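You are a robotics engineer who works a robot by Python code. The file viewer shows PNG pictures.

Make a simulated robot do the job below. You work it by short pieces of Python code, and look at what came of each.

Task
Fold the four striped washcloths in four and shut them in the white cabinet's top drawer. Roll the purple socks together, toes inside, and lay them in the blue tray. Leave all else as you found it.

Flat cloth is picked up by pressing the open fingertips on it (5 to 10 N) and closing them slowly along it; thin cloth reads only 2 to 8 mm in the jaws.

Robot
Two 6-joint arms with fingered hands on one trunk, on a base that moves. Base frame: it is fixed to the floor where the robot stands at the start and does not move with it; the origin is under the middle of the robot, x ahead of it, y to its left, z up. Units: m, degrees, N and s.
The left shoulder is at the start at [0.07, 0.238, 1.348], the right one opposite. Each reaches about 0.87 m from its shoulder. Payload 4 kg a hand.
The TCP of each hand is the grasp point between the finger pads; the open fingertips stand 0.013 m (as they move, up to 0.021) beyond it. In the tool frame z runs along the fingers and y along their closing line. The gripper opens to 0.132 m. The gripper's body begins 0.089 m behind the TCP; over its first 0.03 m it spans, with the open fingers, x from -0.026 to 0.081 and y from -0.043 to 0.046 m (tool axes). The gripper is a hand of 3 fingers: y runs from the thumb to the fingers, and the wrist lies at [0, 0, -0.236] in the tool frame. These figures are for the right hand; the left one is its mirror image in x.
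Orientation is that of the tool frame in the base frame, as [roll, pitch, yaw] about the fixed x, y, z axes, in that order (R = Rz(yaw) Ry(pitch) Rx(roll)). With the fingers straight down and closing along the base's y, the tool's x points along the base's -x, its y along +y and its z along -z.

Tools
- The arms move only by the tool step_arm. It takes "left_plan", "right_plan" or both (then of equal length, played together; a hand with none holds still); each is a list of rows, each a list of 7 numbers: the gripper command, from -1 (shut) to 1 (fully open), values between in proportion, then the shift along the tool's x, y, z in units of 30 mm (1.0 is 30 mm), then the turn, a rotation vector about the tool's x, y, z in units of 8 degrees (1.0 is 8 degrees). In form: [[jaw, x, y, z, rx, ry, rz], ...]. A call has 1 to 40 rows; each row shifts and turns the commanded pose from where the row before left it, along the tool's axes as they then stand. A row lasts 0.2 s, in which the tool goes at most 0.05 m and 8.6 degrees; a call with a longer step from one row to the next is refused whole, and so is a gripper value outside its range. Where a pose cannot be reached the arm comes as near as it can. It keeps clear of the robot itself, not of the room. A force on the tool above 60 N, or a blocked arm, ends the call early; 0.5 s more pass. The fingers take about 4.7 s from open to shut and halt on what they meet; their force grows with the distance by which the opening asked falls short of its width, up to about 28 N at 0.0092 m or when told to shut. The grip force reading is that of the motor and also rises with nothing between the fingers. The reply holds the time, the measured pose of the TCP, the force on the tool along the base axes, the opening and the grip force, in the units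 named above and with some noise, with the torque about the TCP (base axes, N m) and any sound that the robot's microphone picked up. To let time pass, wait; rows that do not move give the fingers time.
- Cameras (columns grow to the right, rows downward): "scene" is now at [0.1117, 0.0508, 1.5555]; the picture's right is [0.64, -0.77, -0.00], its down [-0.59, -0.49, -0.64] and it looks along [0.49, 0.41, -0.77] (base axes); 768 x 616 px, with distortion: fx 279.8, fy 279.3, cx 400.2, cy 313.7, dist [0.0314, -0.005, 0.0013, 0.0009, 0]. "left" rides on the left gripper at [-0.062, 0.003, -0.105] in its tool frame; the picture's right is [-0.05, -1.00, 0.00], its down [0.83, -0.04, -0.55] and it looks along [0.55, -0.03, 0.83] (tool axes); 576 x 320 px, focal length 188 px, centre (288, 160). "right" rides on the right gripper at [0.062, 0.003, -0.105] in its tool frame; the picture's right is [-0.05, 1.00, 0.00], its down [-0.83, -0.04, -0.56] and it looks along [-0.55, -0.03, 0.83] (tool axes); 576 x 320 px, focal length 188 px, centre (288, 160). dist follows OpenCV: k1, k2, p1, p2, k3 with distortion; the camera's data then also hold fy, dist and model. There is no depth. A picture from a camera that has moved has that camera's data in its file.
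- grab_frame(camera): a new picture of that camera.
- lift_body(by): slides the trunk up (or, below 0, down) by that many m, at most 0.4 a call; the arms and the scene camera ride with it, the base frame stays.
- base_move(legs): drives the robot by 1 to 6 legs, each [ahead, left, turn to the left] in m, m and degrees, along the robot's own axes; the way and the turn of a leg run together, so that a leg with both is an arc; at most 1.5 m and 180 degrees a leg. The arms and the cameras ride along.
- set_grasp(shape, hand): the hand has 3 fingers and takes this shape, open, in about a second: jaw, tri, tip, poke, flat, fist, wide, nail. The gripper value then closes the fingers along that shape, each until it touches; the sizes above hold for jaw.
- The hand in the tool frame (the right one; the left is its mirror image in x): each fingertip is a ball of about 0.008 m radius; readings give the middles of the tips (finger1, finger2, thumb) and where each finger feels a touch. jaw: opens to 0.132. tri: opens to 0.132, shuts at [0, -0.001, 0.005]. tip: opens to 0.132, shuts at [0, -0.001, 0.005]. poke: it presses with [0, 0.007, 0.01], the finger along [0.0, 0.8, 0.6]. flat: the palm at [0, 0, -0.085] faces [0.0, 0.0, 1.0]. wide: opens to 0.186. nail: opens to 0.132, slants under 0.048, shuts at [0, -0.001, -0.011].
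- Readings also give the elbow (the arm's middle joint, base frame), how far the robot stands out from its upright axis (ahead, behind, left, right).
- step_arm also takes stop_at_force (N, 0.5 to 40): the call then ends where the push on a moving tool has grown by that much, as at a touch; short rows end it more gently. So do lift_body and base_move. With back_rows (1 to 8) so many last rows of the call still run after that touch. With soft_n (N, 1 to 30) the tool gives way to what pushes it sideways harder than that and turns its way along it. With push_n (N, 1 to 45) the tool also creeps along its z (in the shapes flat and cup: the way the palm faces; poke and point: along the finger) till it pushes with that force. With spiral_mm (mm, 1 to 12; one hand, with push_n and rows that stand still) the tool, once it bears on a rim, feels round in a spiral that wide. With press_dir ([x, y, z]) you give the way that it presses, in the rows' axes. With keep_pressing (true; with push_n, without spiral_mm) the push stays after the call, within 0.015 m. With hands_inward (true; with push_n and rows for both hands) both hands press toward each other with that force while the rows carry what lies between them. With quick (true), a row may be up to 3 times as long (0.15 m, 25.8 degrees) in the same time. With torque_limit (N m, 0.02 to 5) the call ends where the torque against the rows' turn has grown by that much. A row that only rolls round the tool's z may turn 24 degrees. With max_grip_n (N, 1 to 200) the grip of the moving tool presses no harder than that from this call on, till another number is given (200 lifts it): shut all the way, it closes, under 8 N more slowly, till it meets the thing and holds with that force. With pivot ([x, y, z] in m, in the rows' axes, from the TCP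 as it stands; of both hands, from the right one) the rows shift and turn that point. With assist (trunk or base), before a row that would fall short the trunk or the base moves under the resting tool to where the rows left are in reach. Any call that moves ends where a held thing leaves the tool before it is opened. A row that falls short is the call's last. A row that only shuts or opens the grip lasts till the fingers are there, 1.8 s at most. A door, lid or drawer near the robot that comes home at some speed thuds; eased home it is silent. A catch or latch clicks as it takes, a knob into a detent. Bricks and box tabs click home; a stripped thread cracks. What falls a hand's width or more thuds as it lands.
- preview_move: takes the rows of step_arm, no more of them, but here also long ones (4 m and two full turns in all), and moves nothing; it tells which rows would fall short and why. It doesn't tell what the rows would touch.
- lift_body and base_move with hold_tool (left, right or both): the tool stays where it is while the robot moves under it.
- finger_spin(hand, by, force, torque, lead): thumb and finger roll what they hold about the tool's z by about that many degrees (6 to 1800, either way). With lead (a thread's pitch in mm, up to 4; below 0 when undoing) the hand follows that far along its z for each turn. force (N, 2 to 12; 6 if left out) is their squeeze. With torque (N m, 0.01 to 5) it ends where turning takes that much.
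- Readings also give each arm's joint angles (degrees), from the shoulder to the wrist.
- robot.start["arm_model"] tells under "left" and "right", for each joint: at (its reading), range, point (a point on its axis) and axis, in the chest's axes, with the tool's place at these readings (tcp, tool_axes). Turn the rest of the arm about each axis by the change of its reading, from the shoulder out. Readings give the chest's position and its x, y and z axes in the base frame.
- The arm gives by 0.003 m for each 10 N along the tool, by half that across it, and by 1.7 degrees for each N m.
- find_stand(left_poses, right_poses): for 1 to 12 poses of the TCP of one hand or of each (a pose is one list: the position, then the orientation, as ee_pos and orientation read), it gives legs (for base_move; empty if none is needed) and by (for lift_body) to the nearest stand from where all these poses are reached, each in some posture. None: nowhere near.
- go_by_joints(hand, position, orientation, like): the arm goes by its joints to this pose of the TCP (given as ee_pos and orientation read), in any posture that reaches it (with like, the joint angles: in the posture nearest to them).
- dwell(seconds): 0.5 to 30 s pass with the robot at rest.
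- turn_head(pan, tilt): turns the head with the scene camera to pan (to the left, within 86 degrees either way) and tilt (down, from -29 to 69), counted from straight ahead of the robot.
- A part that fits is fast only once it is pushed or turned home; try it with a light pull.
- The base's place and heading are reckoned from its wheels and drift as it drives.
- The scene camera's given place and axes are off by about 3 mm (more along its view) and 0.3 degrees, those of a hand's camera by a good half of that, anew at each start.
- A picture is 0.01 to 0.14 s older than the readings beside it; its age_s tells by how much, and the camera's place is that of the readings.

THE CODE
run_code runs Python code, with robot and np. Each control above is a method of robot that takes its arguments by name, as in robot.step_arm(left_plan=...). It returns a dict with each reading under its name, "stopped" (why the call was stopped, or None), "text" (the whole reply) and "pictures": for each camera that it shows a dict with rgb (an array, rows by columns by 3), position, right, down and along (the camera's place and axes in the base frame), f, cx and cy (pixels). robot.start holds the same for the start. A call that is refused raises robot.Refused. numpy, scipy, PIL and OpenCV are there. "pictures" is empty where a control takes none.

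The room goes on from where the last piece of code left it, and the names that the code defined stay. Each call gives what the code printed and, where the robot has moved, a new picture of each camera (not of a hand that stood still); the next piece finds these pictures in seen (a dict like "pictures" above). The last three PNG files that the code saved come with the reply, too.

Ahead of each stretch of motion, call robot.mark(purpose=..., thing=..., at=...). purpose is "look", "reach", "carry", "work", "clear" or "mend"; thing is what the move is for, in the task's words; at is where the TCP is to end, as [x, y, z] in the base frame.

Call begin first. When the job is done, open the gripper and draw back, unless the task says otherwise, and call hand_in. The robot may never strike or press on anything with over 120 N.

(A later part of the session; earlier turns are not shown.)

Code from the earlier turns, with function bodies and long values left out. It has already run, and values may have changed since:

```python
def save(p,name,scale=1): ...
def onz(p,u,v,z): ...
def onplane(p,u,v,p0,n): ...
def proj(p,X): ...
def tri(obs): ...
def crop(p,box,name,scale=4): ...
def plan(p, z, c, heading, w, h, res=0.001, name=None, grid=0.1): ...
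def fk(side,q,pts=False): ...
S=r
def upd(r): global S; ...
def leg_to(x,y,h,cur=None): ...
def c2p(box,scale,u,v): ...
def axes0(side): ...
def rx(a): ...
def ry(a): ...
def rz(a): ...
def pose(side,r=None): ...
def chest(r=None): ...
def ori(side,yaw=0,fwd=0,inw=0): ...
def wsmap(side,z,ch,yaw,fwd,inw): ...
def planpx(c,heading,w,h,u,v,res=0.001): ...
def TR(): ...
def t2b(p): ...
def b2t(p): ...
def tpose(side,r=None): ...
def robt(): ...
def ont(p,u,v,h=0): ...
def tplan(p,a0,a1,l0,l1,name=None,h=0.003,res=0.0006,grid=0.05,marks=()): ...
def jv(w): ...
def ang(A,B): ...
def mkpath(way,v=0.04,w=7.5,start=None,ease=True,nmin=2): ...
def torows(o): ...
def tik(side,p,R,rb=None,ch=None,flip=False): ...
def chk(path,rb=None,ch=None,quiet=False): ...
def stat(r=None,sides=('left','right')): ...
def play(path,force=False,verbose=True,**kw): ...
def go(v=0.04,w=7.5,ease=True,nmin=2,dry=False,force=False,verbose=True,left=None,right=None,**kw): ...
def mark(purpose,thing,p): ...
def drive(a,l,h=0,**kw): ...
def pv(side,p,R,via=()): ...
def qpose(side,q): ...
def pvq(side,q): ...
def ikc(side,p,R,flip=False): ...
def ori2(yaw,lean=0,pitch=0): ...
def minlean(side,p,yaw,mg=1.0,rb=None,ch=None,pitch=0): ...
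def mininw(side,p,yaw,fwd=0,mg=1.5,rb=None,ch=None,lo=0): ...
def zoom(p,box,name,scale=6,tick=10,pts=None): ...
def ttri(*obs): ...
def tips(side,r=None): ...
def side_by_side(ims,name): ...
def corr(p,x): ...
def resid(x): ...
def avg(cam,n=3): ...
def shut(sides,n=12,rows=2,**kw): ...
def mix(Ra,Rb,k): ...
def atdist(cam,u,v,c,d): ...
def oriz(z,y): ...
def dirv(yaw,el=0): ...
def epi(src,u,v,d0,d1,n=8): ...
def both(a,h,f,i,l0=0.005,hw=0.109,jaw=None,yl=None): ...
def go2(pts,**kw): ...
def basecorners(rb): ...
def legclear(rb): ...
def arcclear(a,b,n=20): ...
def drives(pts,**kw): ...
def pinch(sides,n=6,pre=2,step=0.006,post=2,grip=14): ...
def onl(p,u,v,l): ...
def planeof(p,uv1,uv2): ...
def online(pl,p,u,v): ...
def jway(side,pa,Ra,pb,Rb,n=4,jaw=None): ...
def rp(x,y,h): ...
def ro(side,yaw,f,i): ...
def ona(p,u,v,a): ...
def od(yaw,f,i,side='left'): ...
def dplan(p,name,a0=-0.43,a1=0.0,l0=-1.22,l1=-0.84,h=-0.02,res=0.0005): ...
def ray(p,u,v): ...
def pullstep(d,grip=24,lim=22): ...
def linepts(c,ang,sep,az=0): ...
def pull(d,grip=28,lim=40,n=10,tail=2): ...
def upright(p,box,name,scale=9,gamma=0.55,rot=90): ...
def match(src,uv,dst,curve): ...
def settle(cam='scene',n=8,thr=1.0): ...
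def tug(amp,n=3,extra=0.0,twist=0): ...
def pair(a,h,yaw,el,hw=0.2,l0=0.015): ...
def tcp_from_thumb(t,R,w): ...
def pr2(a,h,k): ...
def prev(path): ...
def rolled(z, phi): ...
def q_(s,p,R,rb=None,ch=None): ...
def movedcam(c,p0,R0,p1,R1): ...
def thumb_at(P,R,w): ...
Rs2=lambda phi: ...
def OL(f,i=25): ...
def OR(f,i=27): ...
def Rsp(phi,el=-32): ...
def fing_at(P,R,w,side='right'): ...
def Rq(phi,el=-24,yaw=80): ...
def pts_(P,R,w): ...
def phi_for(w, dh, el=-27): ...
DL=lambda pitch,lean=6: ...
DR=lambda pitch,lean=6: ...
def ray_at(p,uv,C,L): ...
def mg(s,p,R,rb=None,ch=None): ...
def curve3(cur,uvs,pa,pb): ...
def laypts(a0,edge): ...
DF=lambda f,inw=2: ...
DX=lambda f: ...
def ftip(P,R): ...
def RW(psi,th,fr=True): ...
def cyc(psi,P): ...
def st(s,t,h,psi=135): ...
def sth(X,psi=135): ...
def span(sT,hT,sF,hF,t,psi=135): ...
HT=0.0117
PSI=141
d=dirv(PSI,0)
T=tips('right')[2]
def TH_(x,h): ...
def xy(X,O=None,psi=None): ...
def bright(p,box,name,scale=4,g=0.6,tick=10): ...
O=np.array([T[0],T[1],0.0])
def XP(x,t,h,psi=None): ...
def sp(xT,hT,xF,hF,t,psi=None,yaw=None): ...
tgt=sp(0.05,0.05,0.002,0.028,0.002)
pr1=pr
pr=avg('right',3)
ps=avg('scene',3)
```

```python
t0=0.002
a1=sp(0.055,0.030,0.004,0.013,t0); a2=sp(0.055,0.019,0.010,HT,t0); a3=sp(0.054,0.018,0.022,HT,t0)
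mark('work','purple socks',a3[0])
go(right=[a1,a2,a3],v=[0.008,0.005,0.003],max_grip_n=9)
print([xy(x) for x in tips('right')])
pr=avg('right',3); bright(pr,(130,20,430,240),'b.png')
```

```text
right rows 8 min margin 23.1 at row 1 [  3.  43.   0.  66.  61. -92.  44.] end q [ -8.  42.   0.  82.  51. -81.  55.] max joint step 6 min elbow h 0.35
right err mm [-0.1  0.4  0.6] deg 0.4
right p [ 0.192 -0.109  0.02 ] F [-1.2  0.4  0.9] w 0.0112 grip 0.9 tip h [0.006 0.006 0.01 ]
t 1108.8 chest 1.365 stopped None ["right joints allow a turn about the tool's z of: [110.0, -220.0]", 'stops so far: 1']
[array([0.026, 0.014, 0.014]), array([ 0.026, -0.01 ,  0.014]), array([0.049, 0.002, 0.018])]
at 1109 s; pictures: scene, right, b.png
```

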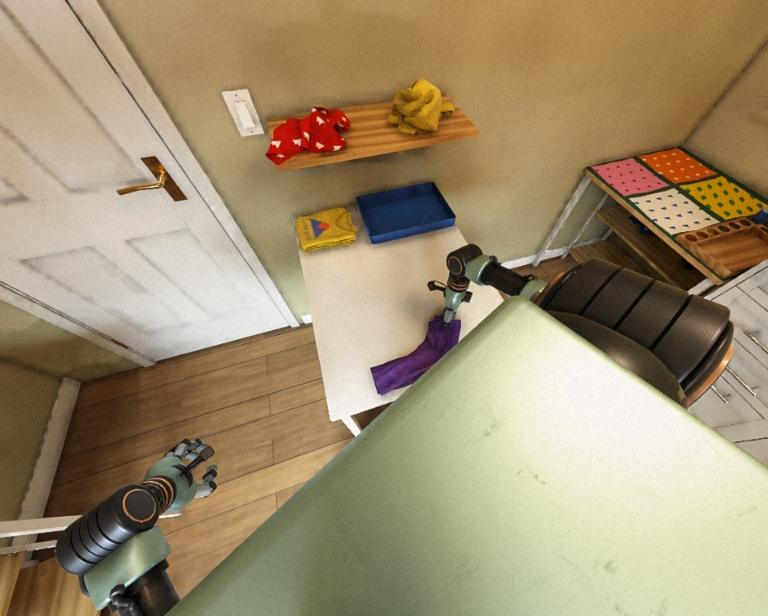

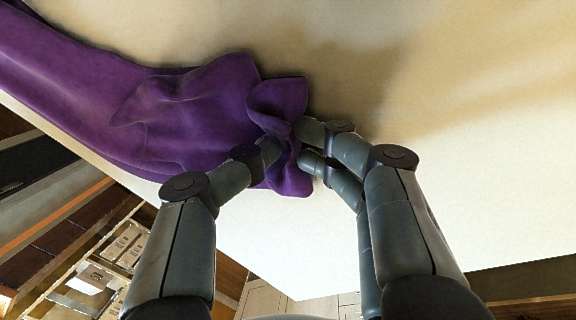

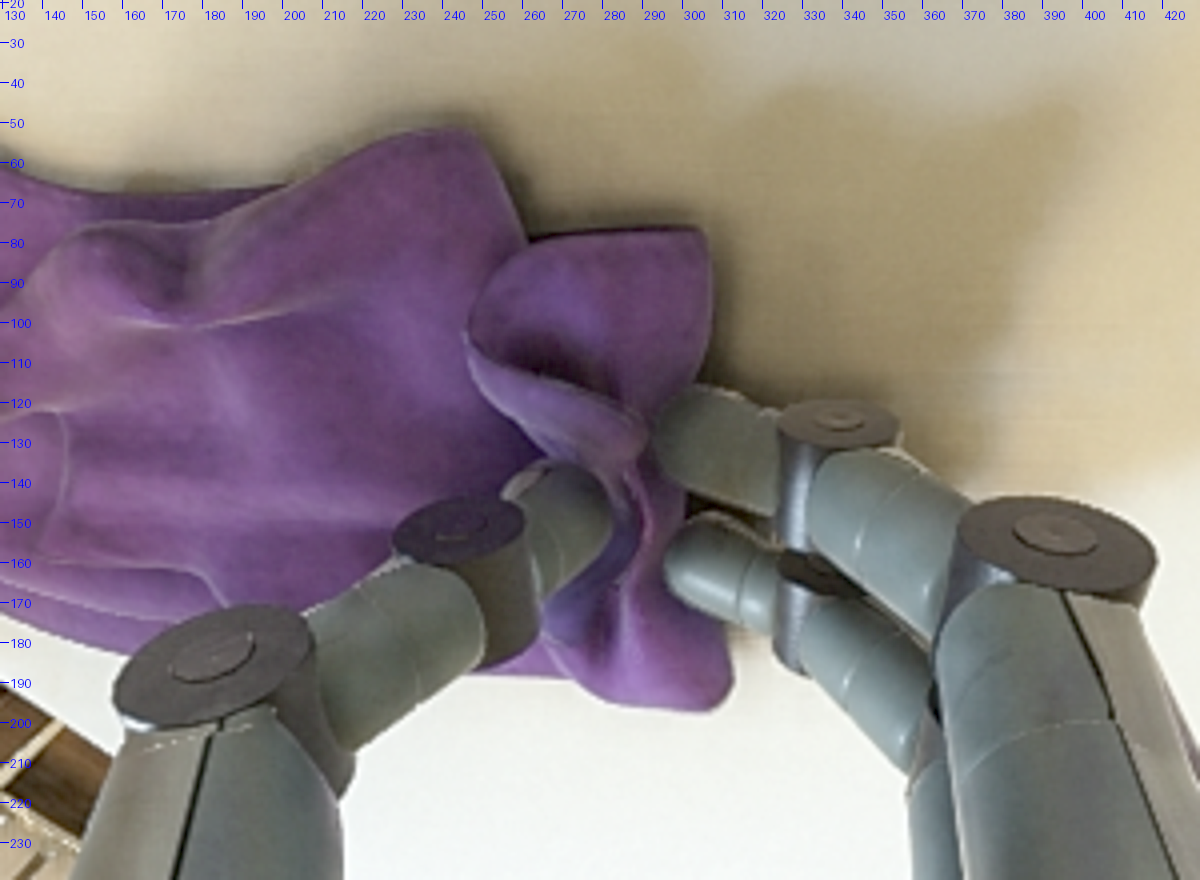

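```python
p,R=tpose('right')
mark('work','purple socks',p)
go(right=[(p+[0,0,-0.003]+0.003*d,R,0.0112)],v=0.002,ease=False,verbose=False)
shut(['right'],9)
p,R=tpose('right')
P=p+[0,0,0.022]+0.008*d
go(right=[(P,RW(PSI,-2),None)],v=0.008)
pr=avg('right',3); bright(pr,(130,20,430,240),'b.png')
```

```text
right p [ 0.189 -0.106  0.018] F [-2.   1.2  4.7] w 0.0 grip 8.8 tip h [0.004 0.003 0.007]
t 1111.8 chest 1.365 stopped None ['left_mean force: [0.01, -0.27, 0.69]', 'right_mean force: [-0.49, -1.5, 4.12]', "right joints allow a turn about the tool's z of: [110.0, -220.0]", 'stops so far: 1']
right rows 5 min margin 34.6 at row 1 [-10.  43.   0.  85.  50. -80.  57.] end q [-17.  44.   0.  98.  41. -78.  68.] max joint step 4 min elbow h 0.35
right err mm [-0.1 -1.1 -1.2] deg 0.2
right p [ 0.182 -0.102  0.039] F [-1.5  0.6  0.4] w 0.0 grip 9.4 tip h [0.026 0.025 0.026]
t 1113.2 chest 1.365 stopped None ["right joints allow a turn about the tool's z of: [100.0, -240.0]", 'stops so far: 1']
at 1113 s; pictures: scene, right, b.png
```

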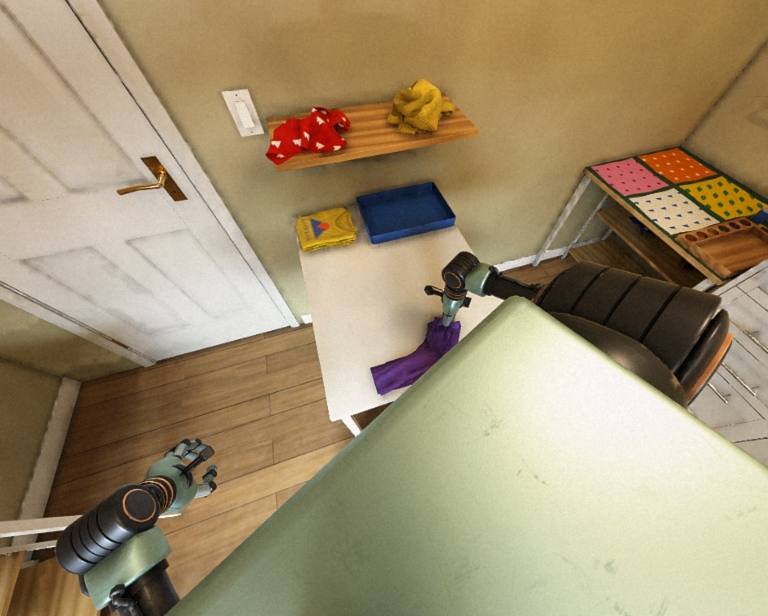

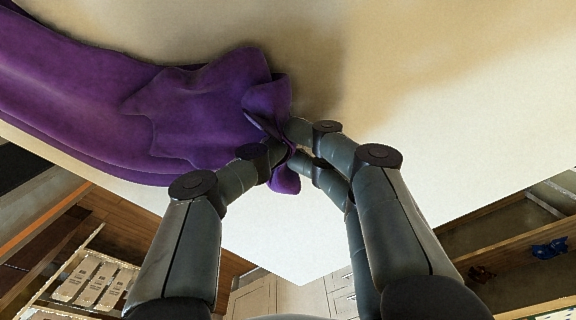

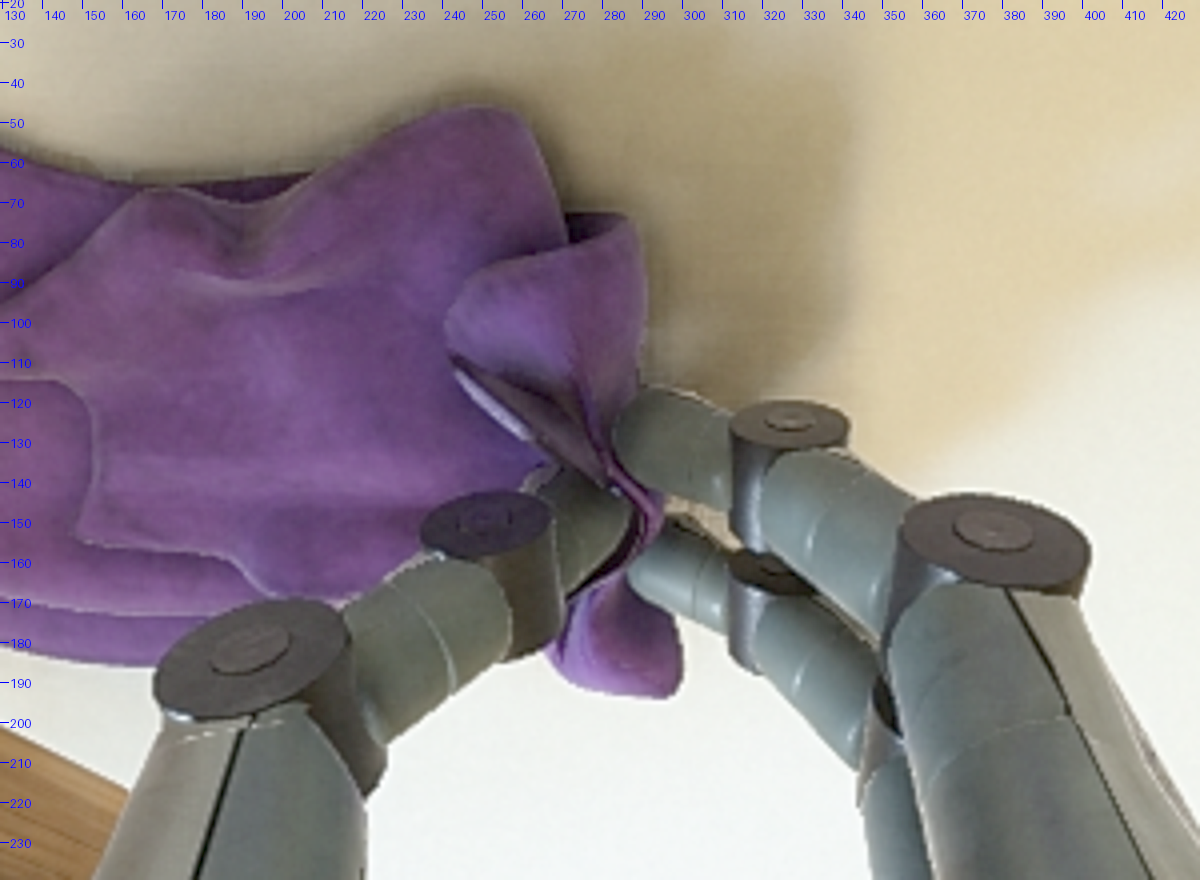

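```python
def TP(x,t,h,th,w,yaw=None):
    R=RW(PSI if yaw is None else yaw,th); return (thumb_at(XP(x,t,h),R,w),R,w)
def TPn(*a,**k):
    p,R,w=TP(*a,**k); return (p,R,None)
mark('work','purple socks',TP(0.095,0.008,0.034,-35,0)[0])
go(right=[TPn(0.07,0.005,0.044,-18,0),TPn(0.097,0.008,0.033,-35,0)],v=0.011,w=6,verbose=False)
pr1=avg('right',2)
mark('clear','purple socks',TP(0.15,0.008,0.07,-10,0.04)[0])
go(right=[TP(0.10,0.008,0.033,-32,0.02),TP(0.135,0.008,0.037,-12,0.022),TP(0.155,0.008,0.046,0,0.024),TP(0.135,0.008,0.075,8,0.036)],v=0.012,w=6)
pr=avg('right',3); bright(pr,(130,20,430,240),'b.png'); bright(pr1,(130,20,430,240),'c.png'); ps=avg('scene',3); bright(ps,(380,270,500,400),'a.png',7)
```

```text
right rows 14 min margin 25.3 at row 1 [-27.  16.   0. 112. -19. -72.  75.] end q [-20.  48.   0. 106.  53. -84.  73.] max joint step 8 min elbow h 0.30
right err mm [-0.9 -0.5 -1. ] deg 0.3
right p [ 0.14  -0.06   0.074] F [-1.5  0.5  0.5] w 0.0361 grip 0.0 tip h [0.058 0.058 0.066]
t 1119.8 chest 1.365 stopped None ["right joints allow a turn about the tool's z of: [90.0, -240.0]", 'stops so far: 1']
at 1120 s; pictures: scene, right, b.png, c.png, a.png
```

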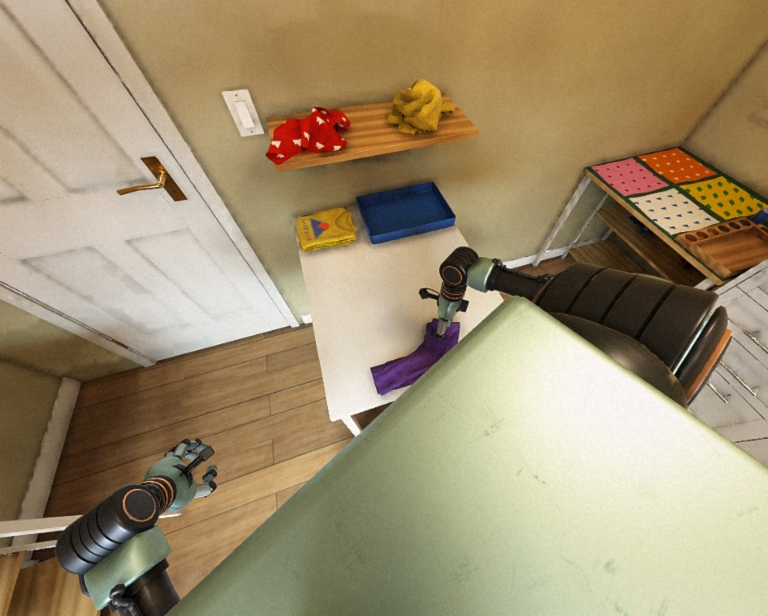

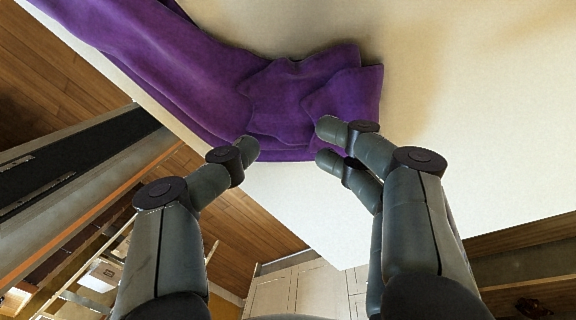

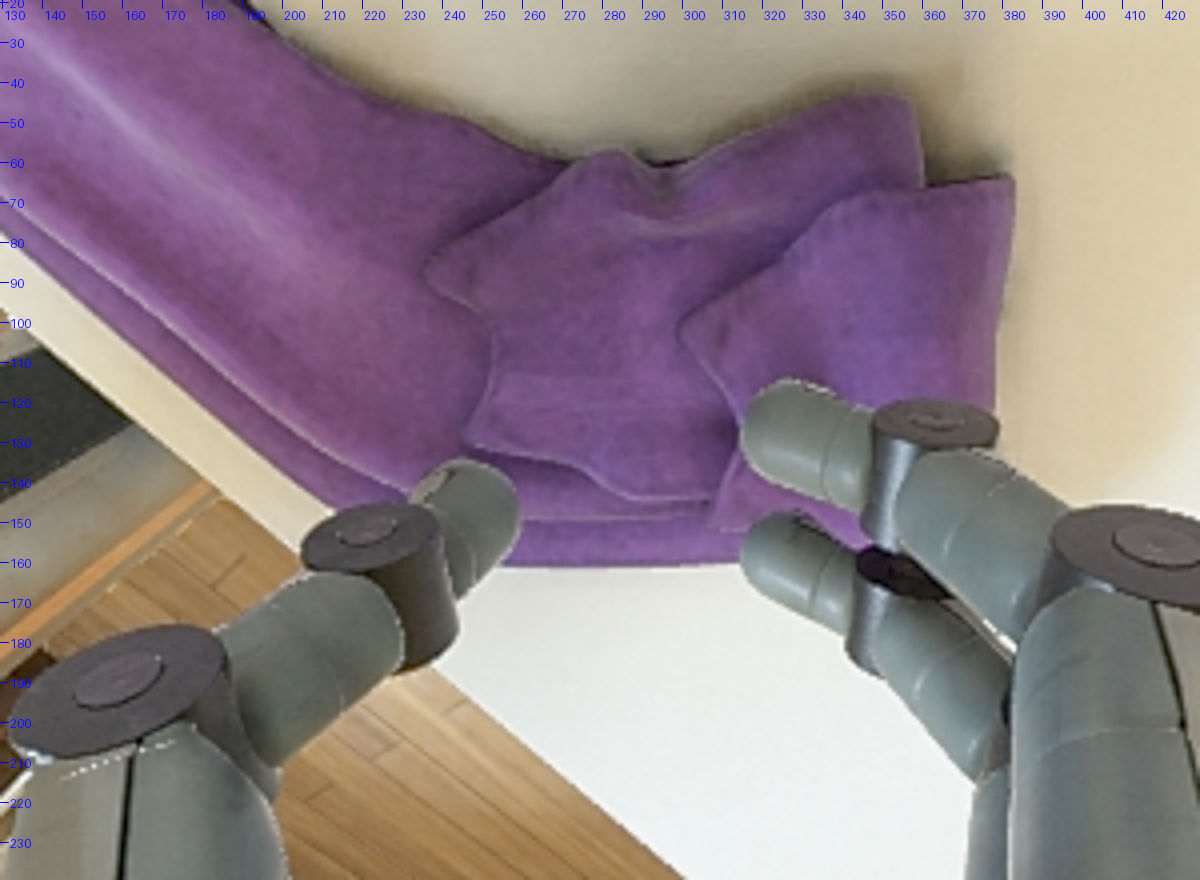

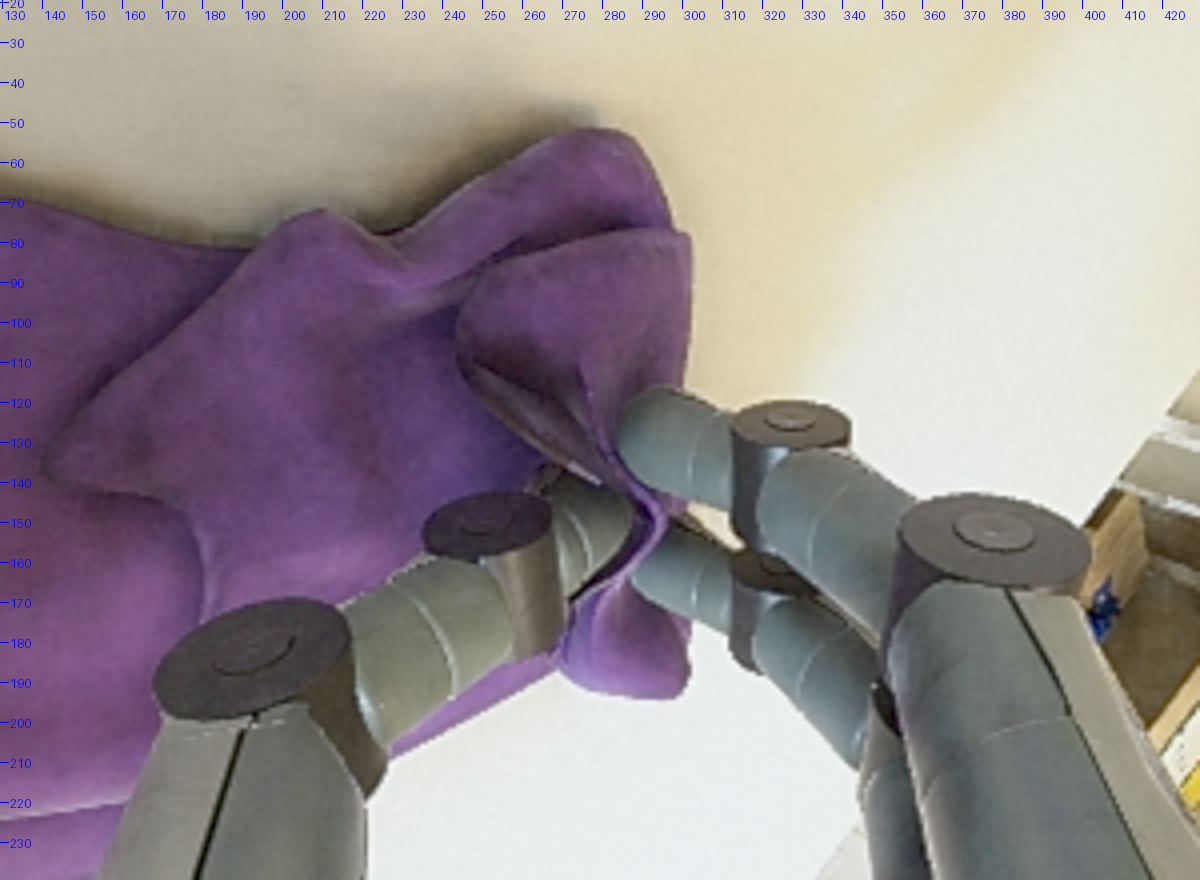

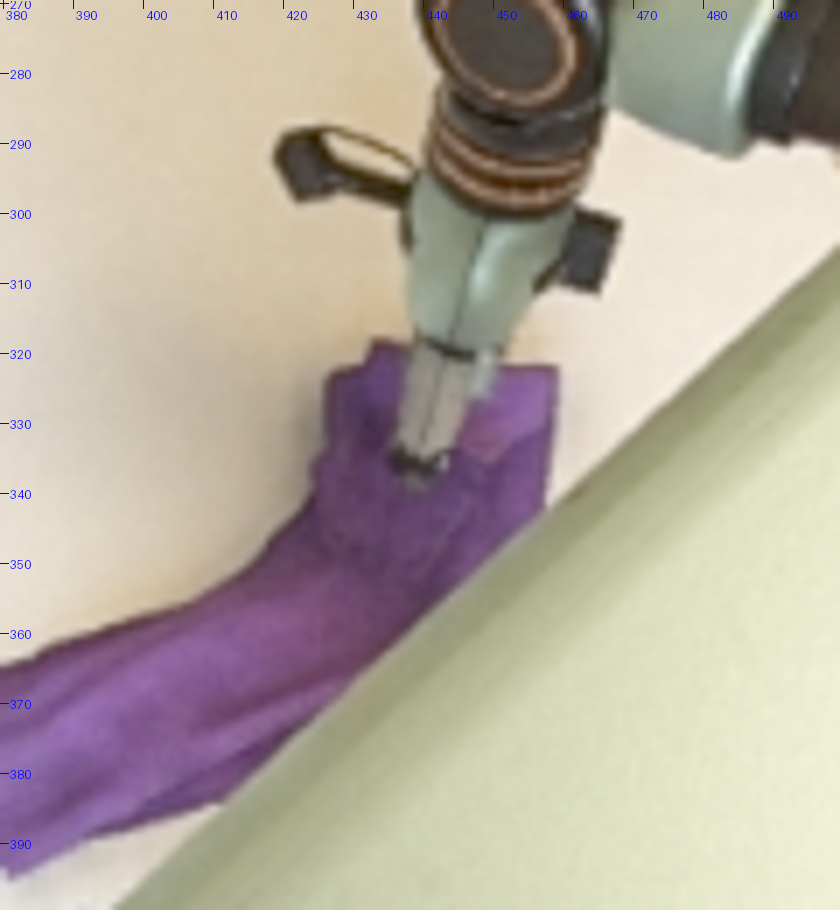

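```python
for nm,uv,h in [('low nose far',(383,64),0.008),('low nose',(378,120),0.008),('up nose far',(357,45),0.01),('low tip far',(299,102),0.012),('low tip near',(307,150),0.012),('up tip far',(235,86),0.01),('up tip near',(246,130),0.01),('near edge',(280,161),0.004),('up near edge',(280,149),0.006)]:
    print(nm,xy(ont(pr,*uv,h)))
print('scene nose',xy(ont(ps,433,318,0.008)),xy(ont(ps,459,322,0.008)),xy(ont(ps,426.5,323,0.008)))
t0=0.004
tgt=sp(0.085,0.04,0.018,0.022,t0)
mark('reach','purple socks',tgt[0])
go(right=[sp(0.10,0.064,0.04,0.05,t0),tgt],v=0.016,verbose=False)
pr1=pr; pr=avg('right',3); bright(pr,(130,20,430,240),'b.png')
```

```text
low nose far [0.042 0.046 0.008]
low nose [0.036 0.    0.008]
up nose far [0.064 0.06  0.01 ]
low tip far [0.108 0.018 0.012]
low tip near [ 0.1   -0.031  0.012]
up tip far [0.165 0.033 0.01 ]
up tip near [ 0.163 -0.01   0.01 ]
near edge [ 0.131 -0.051  0.004]
up near edge [ 0.13  -0.034  0.006]
scene nose [0.041 0.047 0.008] [ 0.027 -0.035  0.008] [0.067 0.061 0.008]
at 1122 s; pictures: scene, right, b.png
```

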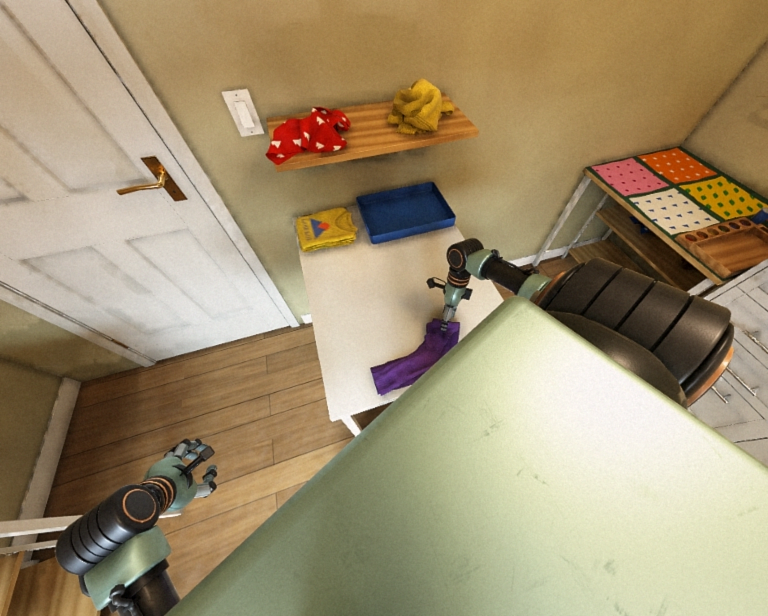

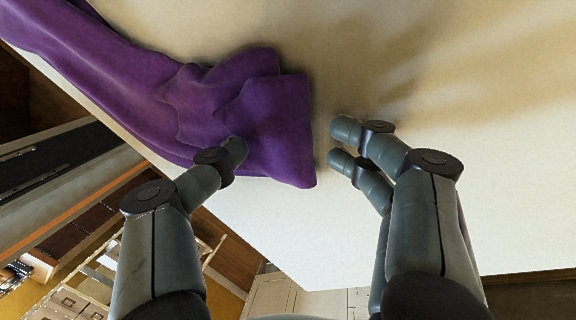

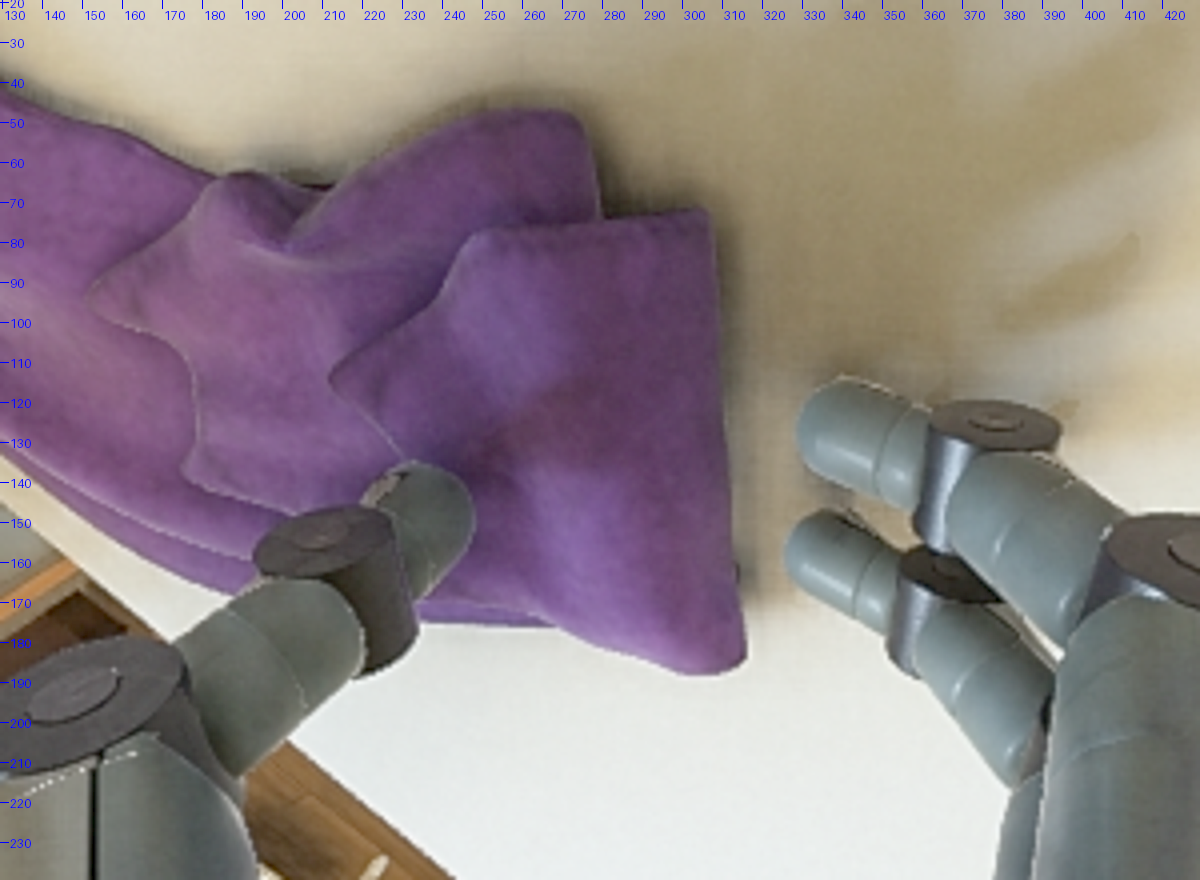

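```python
a1=sp(0.089,0.024,0.020,0.0135,t0); a2=sp(0.089,0.0175,0.024,HT,t0); a3=sp(0.089,0.0172,0.052,HT-0.0003,t0)
mark('work','purple socks',a3[0])
go(right=[a1,a2,a3],v=[0.008,0.004,0.0025],max_grip_n=9)
print([xy(x) for x in tips('right')],S.get('right_touch'))
pr=avg('right',3); bright(pr,(130,20,430,240),'b.png')
```

```text
right rows 11 min margin 30.7 at row 1 [ -8.  44.   0.  84.  55. -84.  56.] end q [-13.  41.   0.  90.  48. -80.  61.] max joint step 4 min elbow h 0.35
right err mm [-0.8  0.1  0.5] deg 0.2
right p [ 0.167 -0.087  0.019] F [-1.8  0.9  1.7] w 0.0185 grip 4.8 tip h [0.007 0.006 0.011]
t 1124.9 chest 1.365 stopped None ["right joints allow a turn about the tool's z of: [110.0, -230.0]", 'stops so far: 1']
[array([0.057, 0.016, 0.015]), array([ 0.058, -0.008,  0.014]), array([0.083, 0.004, 0.02 ])] None
at 1125 s; pictures: scene, right, b.png
```

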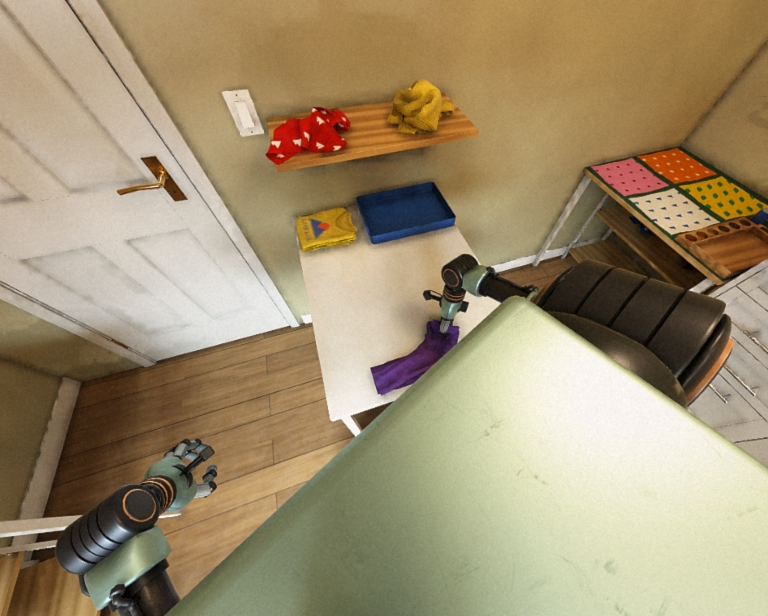

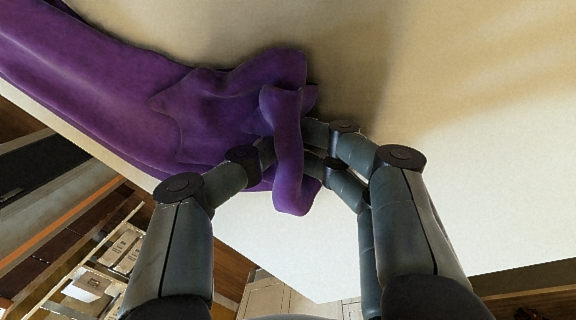

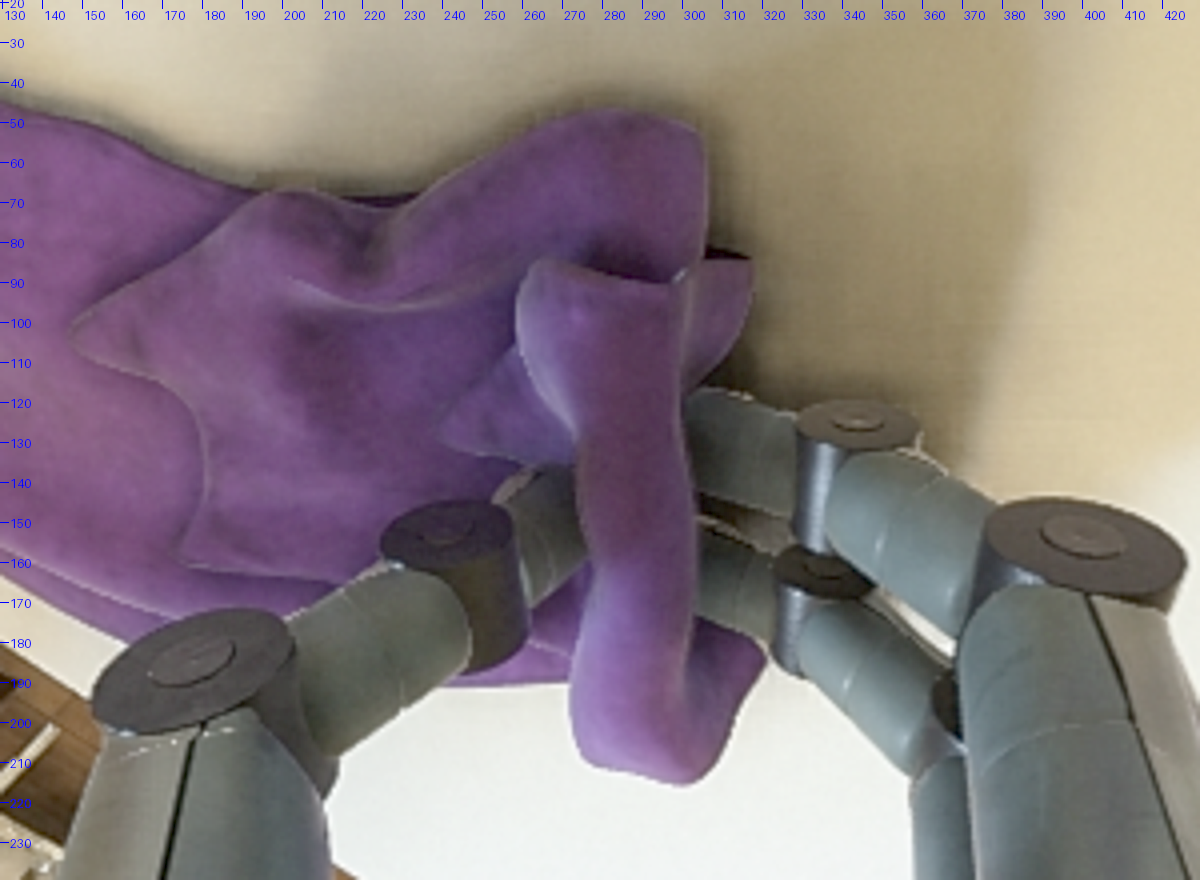

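```python
p,R=tpose('right')
mark('work','purple socks',p+0.008*d)
go(right=[(p+0.008*d+[0,0,-0.001],R,0.0185)],v=0.003,ease=False,verbose=False)
shut(['right'],10)
print([xy(x) for x in tips('right')])
p,R=tpose('right')
go(right=[TPn(0.087,t0,0.036,0,0.002),TPn(0.10,t0,0.05,-12,0.002)],v=0.008)
pr=avg('right',3); bright(pr,(130,20,430,240),'b.png')
```

```text
right p [ 0.161 -0.081  0.019] F [-1.5  0.7  5.3] w 0.0028 grip 9.9 tip h [0.006 0.006 0.009]
t 1127.8 chest 1.365 stopped None ['left_mean force: [-0.13, 0.04, 0.77]', 'right_mean force: [-0.45, -1.47, 5.23]', "right joints allow a turn about the tool's z of: [110.0, -230.0]", 'stops so far: 1']
[array([0.075, 0.016, 0.014]), array([ 0.074, -0.007,  0.014]), array([0.095, 0.005, 0.018])]
right rows 8 min margin 31.5 at row 8 [-24.  38.   0. 112.  22. -81.  77.] end q [-24.  38.   0. 112.  22. -81.  77.] max joint step 6 min elbow h 0.34
right err mm [-0.2 -0.1 -1.7] deg 0.2
right p [ 0.151 -0.074  0.054] F [-1.7  0.6  0.5] w 0.0025 grip 9.6 tip h [0.043 0.042 0.039]
t 1130.0 chest 1.365 stopped None ["right joints allow a turn about the tool's z of: [90.0, -250.0]", 'stops so far: 1']
at 1130 s; pictures: scene, right, b.png
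```

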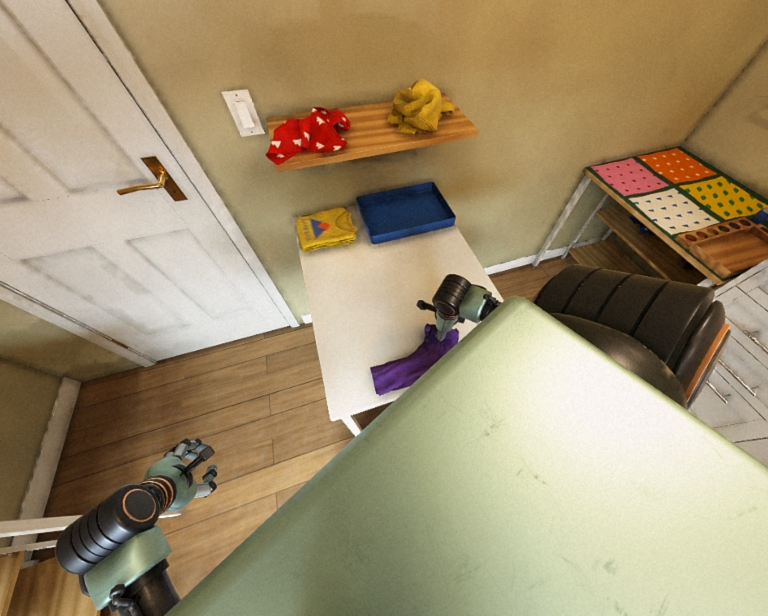

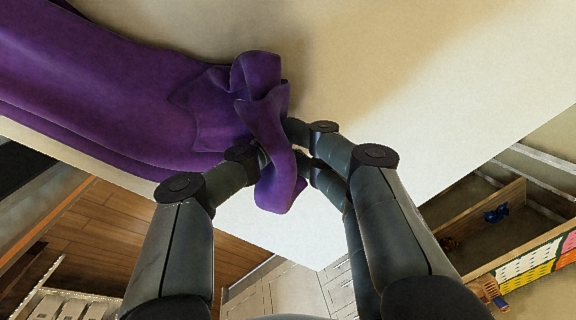

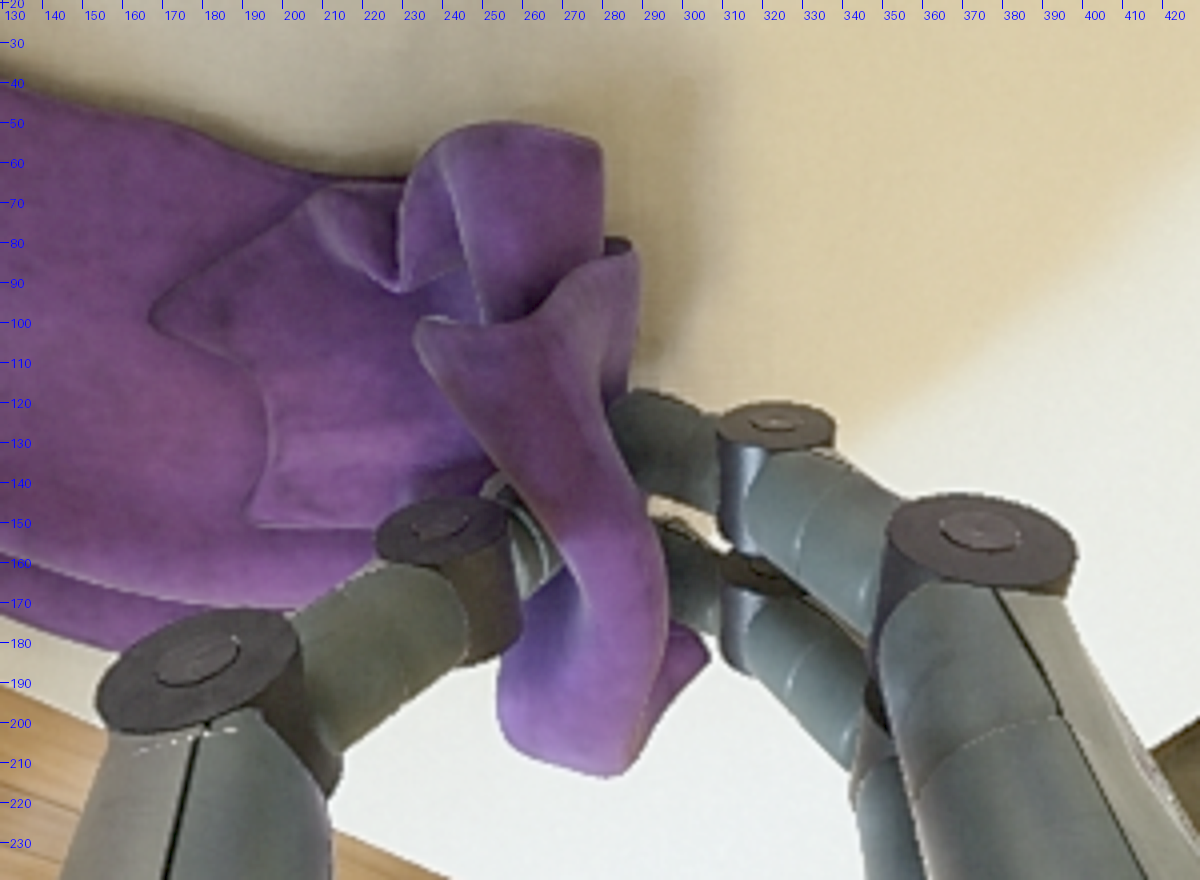

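```python
mark('work','purple socks',TP(0.142,0.008,0.033,-52,0)[0])
go(right=[TPn(0.124,0.007,0.047,-35,0.002),TPn(0.143,0.008,0.032,-54,0.002)],v=0.011,w=6)
pr1=avg('right',2)
mark('clear','purple socks',TP(0.18,0.008,0.07,-35,0.04)[0])
go(right=[TP(0.146,0.008,0.030,-52,0.024),TP(0.185,0.008,0.032,-50,0.03),TP(0.19,0.008,0.062,-35,0.04)],v=[0.012,0.018,0.018])
pr=avg('right',3); bright(pr,(130,20,430,240),'b.png'); bright(pr1,(130,20,430,240),'c.png'); ps=avg('scene',3); bright(ps,(380,270,500,400),'a.png',7)
```

```text
right rows 10 min margin 2.4 at row 10 [-33.  -7.   0. 106. -64. -56.  88.] end q [-33.  -7.   0. 106. -64. -56.  88.] max joint step 10 min elbow h 0.30
right err mm [ 0.2 -0.7  0.2] deg 0.4
right p [ 0.115 -0.04   0.043] F [-1.7  0.6  0.2] w 0.0025 grip 9.9 tip h [0.035 0.035 0.021]
t 1133.6 chest 1.365 stopped None ["right joints allow a turn about the tool's z of: [80.0, -260.0]", 'stops so far: 1']
right rows 10 min margin -3.3 at row 7 [-36. -13.   0. 111. -62. -55.  81.] end q [-35.  -3.   0. 124. -34. -73.  66.] max joint step 13 min elbow h 0.30
right rows 10 min margin -3.3 at row 7 [-36. -13.   0. 111. -62. -55.  81.] end q [-35.  -3.   0. 124. -34. -73.  66.] max joint step 13 min elbow h 0.30
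Traceback (most recent call last):
  File "code430", line 5, in <module>
    go(right=[TP(0.146,0.008,0.030,-52,0.024),TP(0.185,0.008,0.032,-50,0.03),TP(0.19,0.008,0.062,-35,0.04)],v=[0.012,0.018,0.018])
    ~~^^^^^^^^^^^^^^^^^^^^^^^^^^^^^^^^^^^^^^^^^^^^^^^^^^^^^^^^^^^^^^^^^^^^^^^^^^^^^^^^^^^^^^^^^^^^^^^^^^^^^^^^^^^^^^^^^^^^^^^^^^^^
  File "code14", line 83, in go
    return play(path,force=force,verbose=verbose,**kw)
  File "code14", line 68, in play
    chk(path); raise RuntimeError('path not feasible')
               ^^^^^^^^^^^^^^^^^^^^^^^^^^^^^^^^^^^^^^^
RuntimeError: path not feasible
at 1134 s; pictures: scene, right
```

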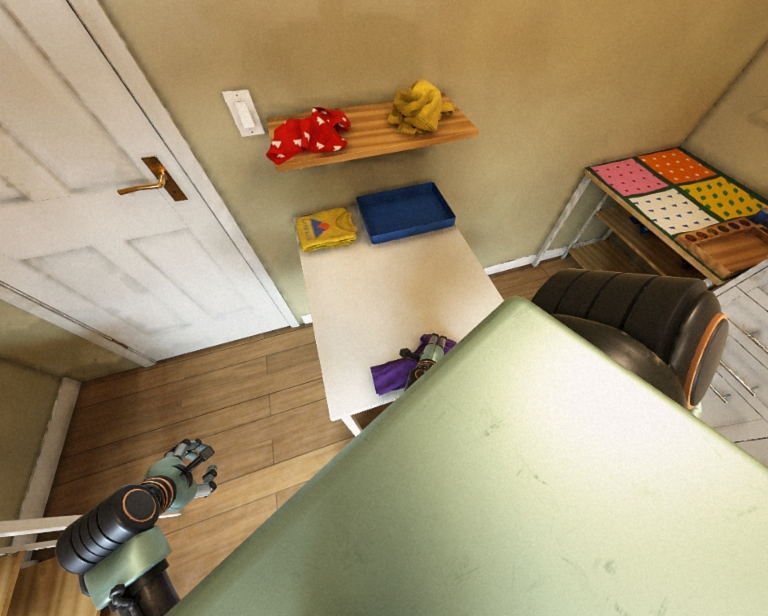

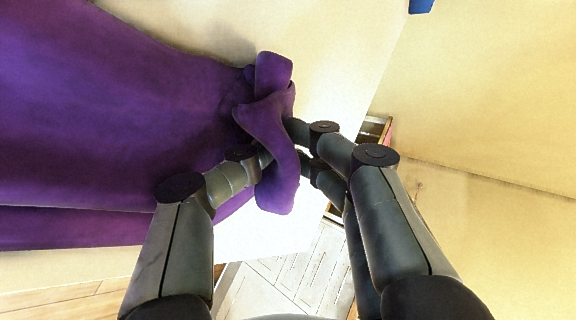

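```python
bright(pr1,(130,20,430,240),'c.png')
mark('clear','purple socks',TP(0.18,0.012,0.07,-20,0.04)[0])
go(right=[TP(0.147,0.009,0.029,-48,0.024),TP(0.183,0.012,0.028,-38,0.034),TP(0.188,0.012,0.064,-18,0.04)],v=[0.012,0.018,0.018])
pr=avg('right',3); bright(pr,(130,20,430,240),'b.png'); ps=avg('scene',3); bright(ps,(360,290,480,410),'a.png',7)
```

```text
right rows 10 min margin 3.0 at row 1 [-33.  -6.   0. 106. -62. -56.  86.] end q [-29.  18.   0. 125.  -1. -89.  72.] max joint step 13 min elbow h 0.30
right err mm [-0.5  0.4 -0.4] deg 0.2
right p [ 0.101 -0.022  0.076] F [-1.6  0.4  0.3] w 0.0392 grip 0.1 tip h [0.072 0.072 0.056]
t 1136.2 chest 1.365 stopped None ["right joints allow a turn about the tool's z of: [100.0, -240.0]", 'stops so far: 1']
at 1136 s; pictures: scene, right, c.png, b.png, a.png
```

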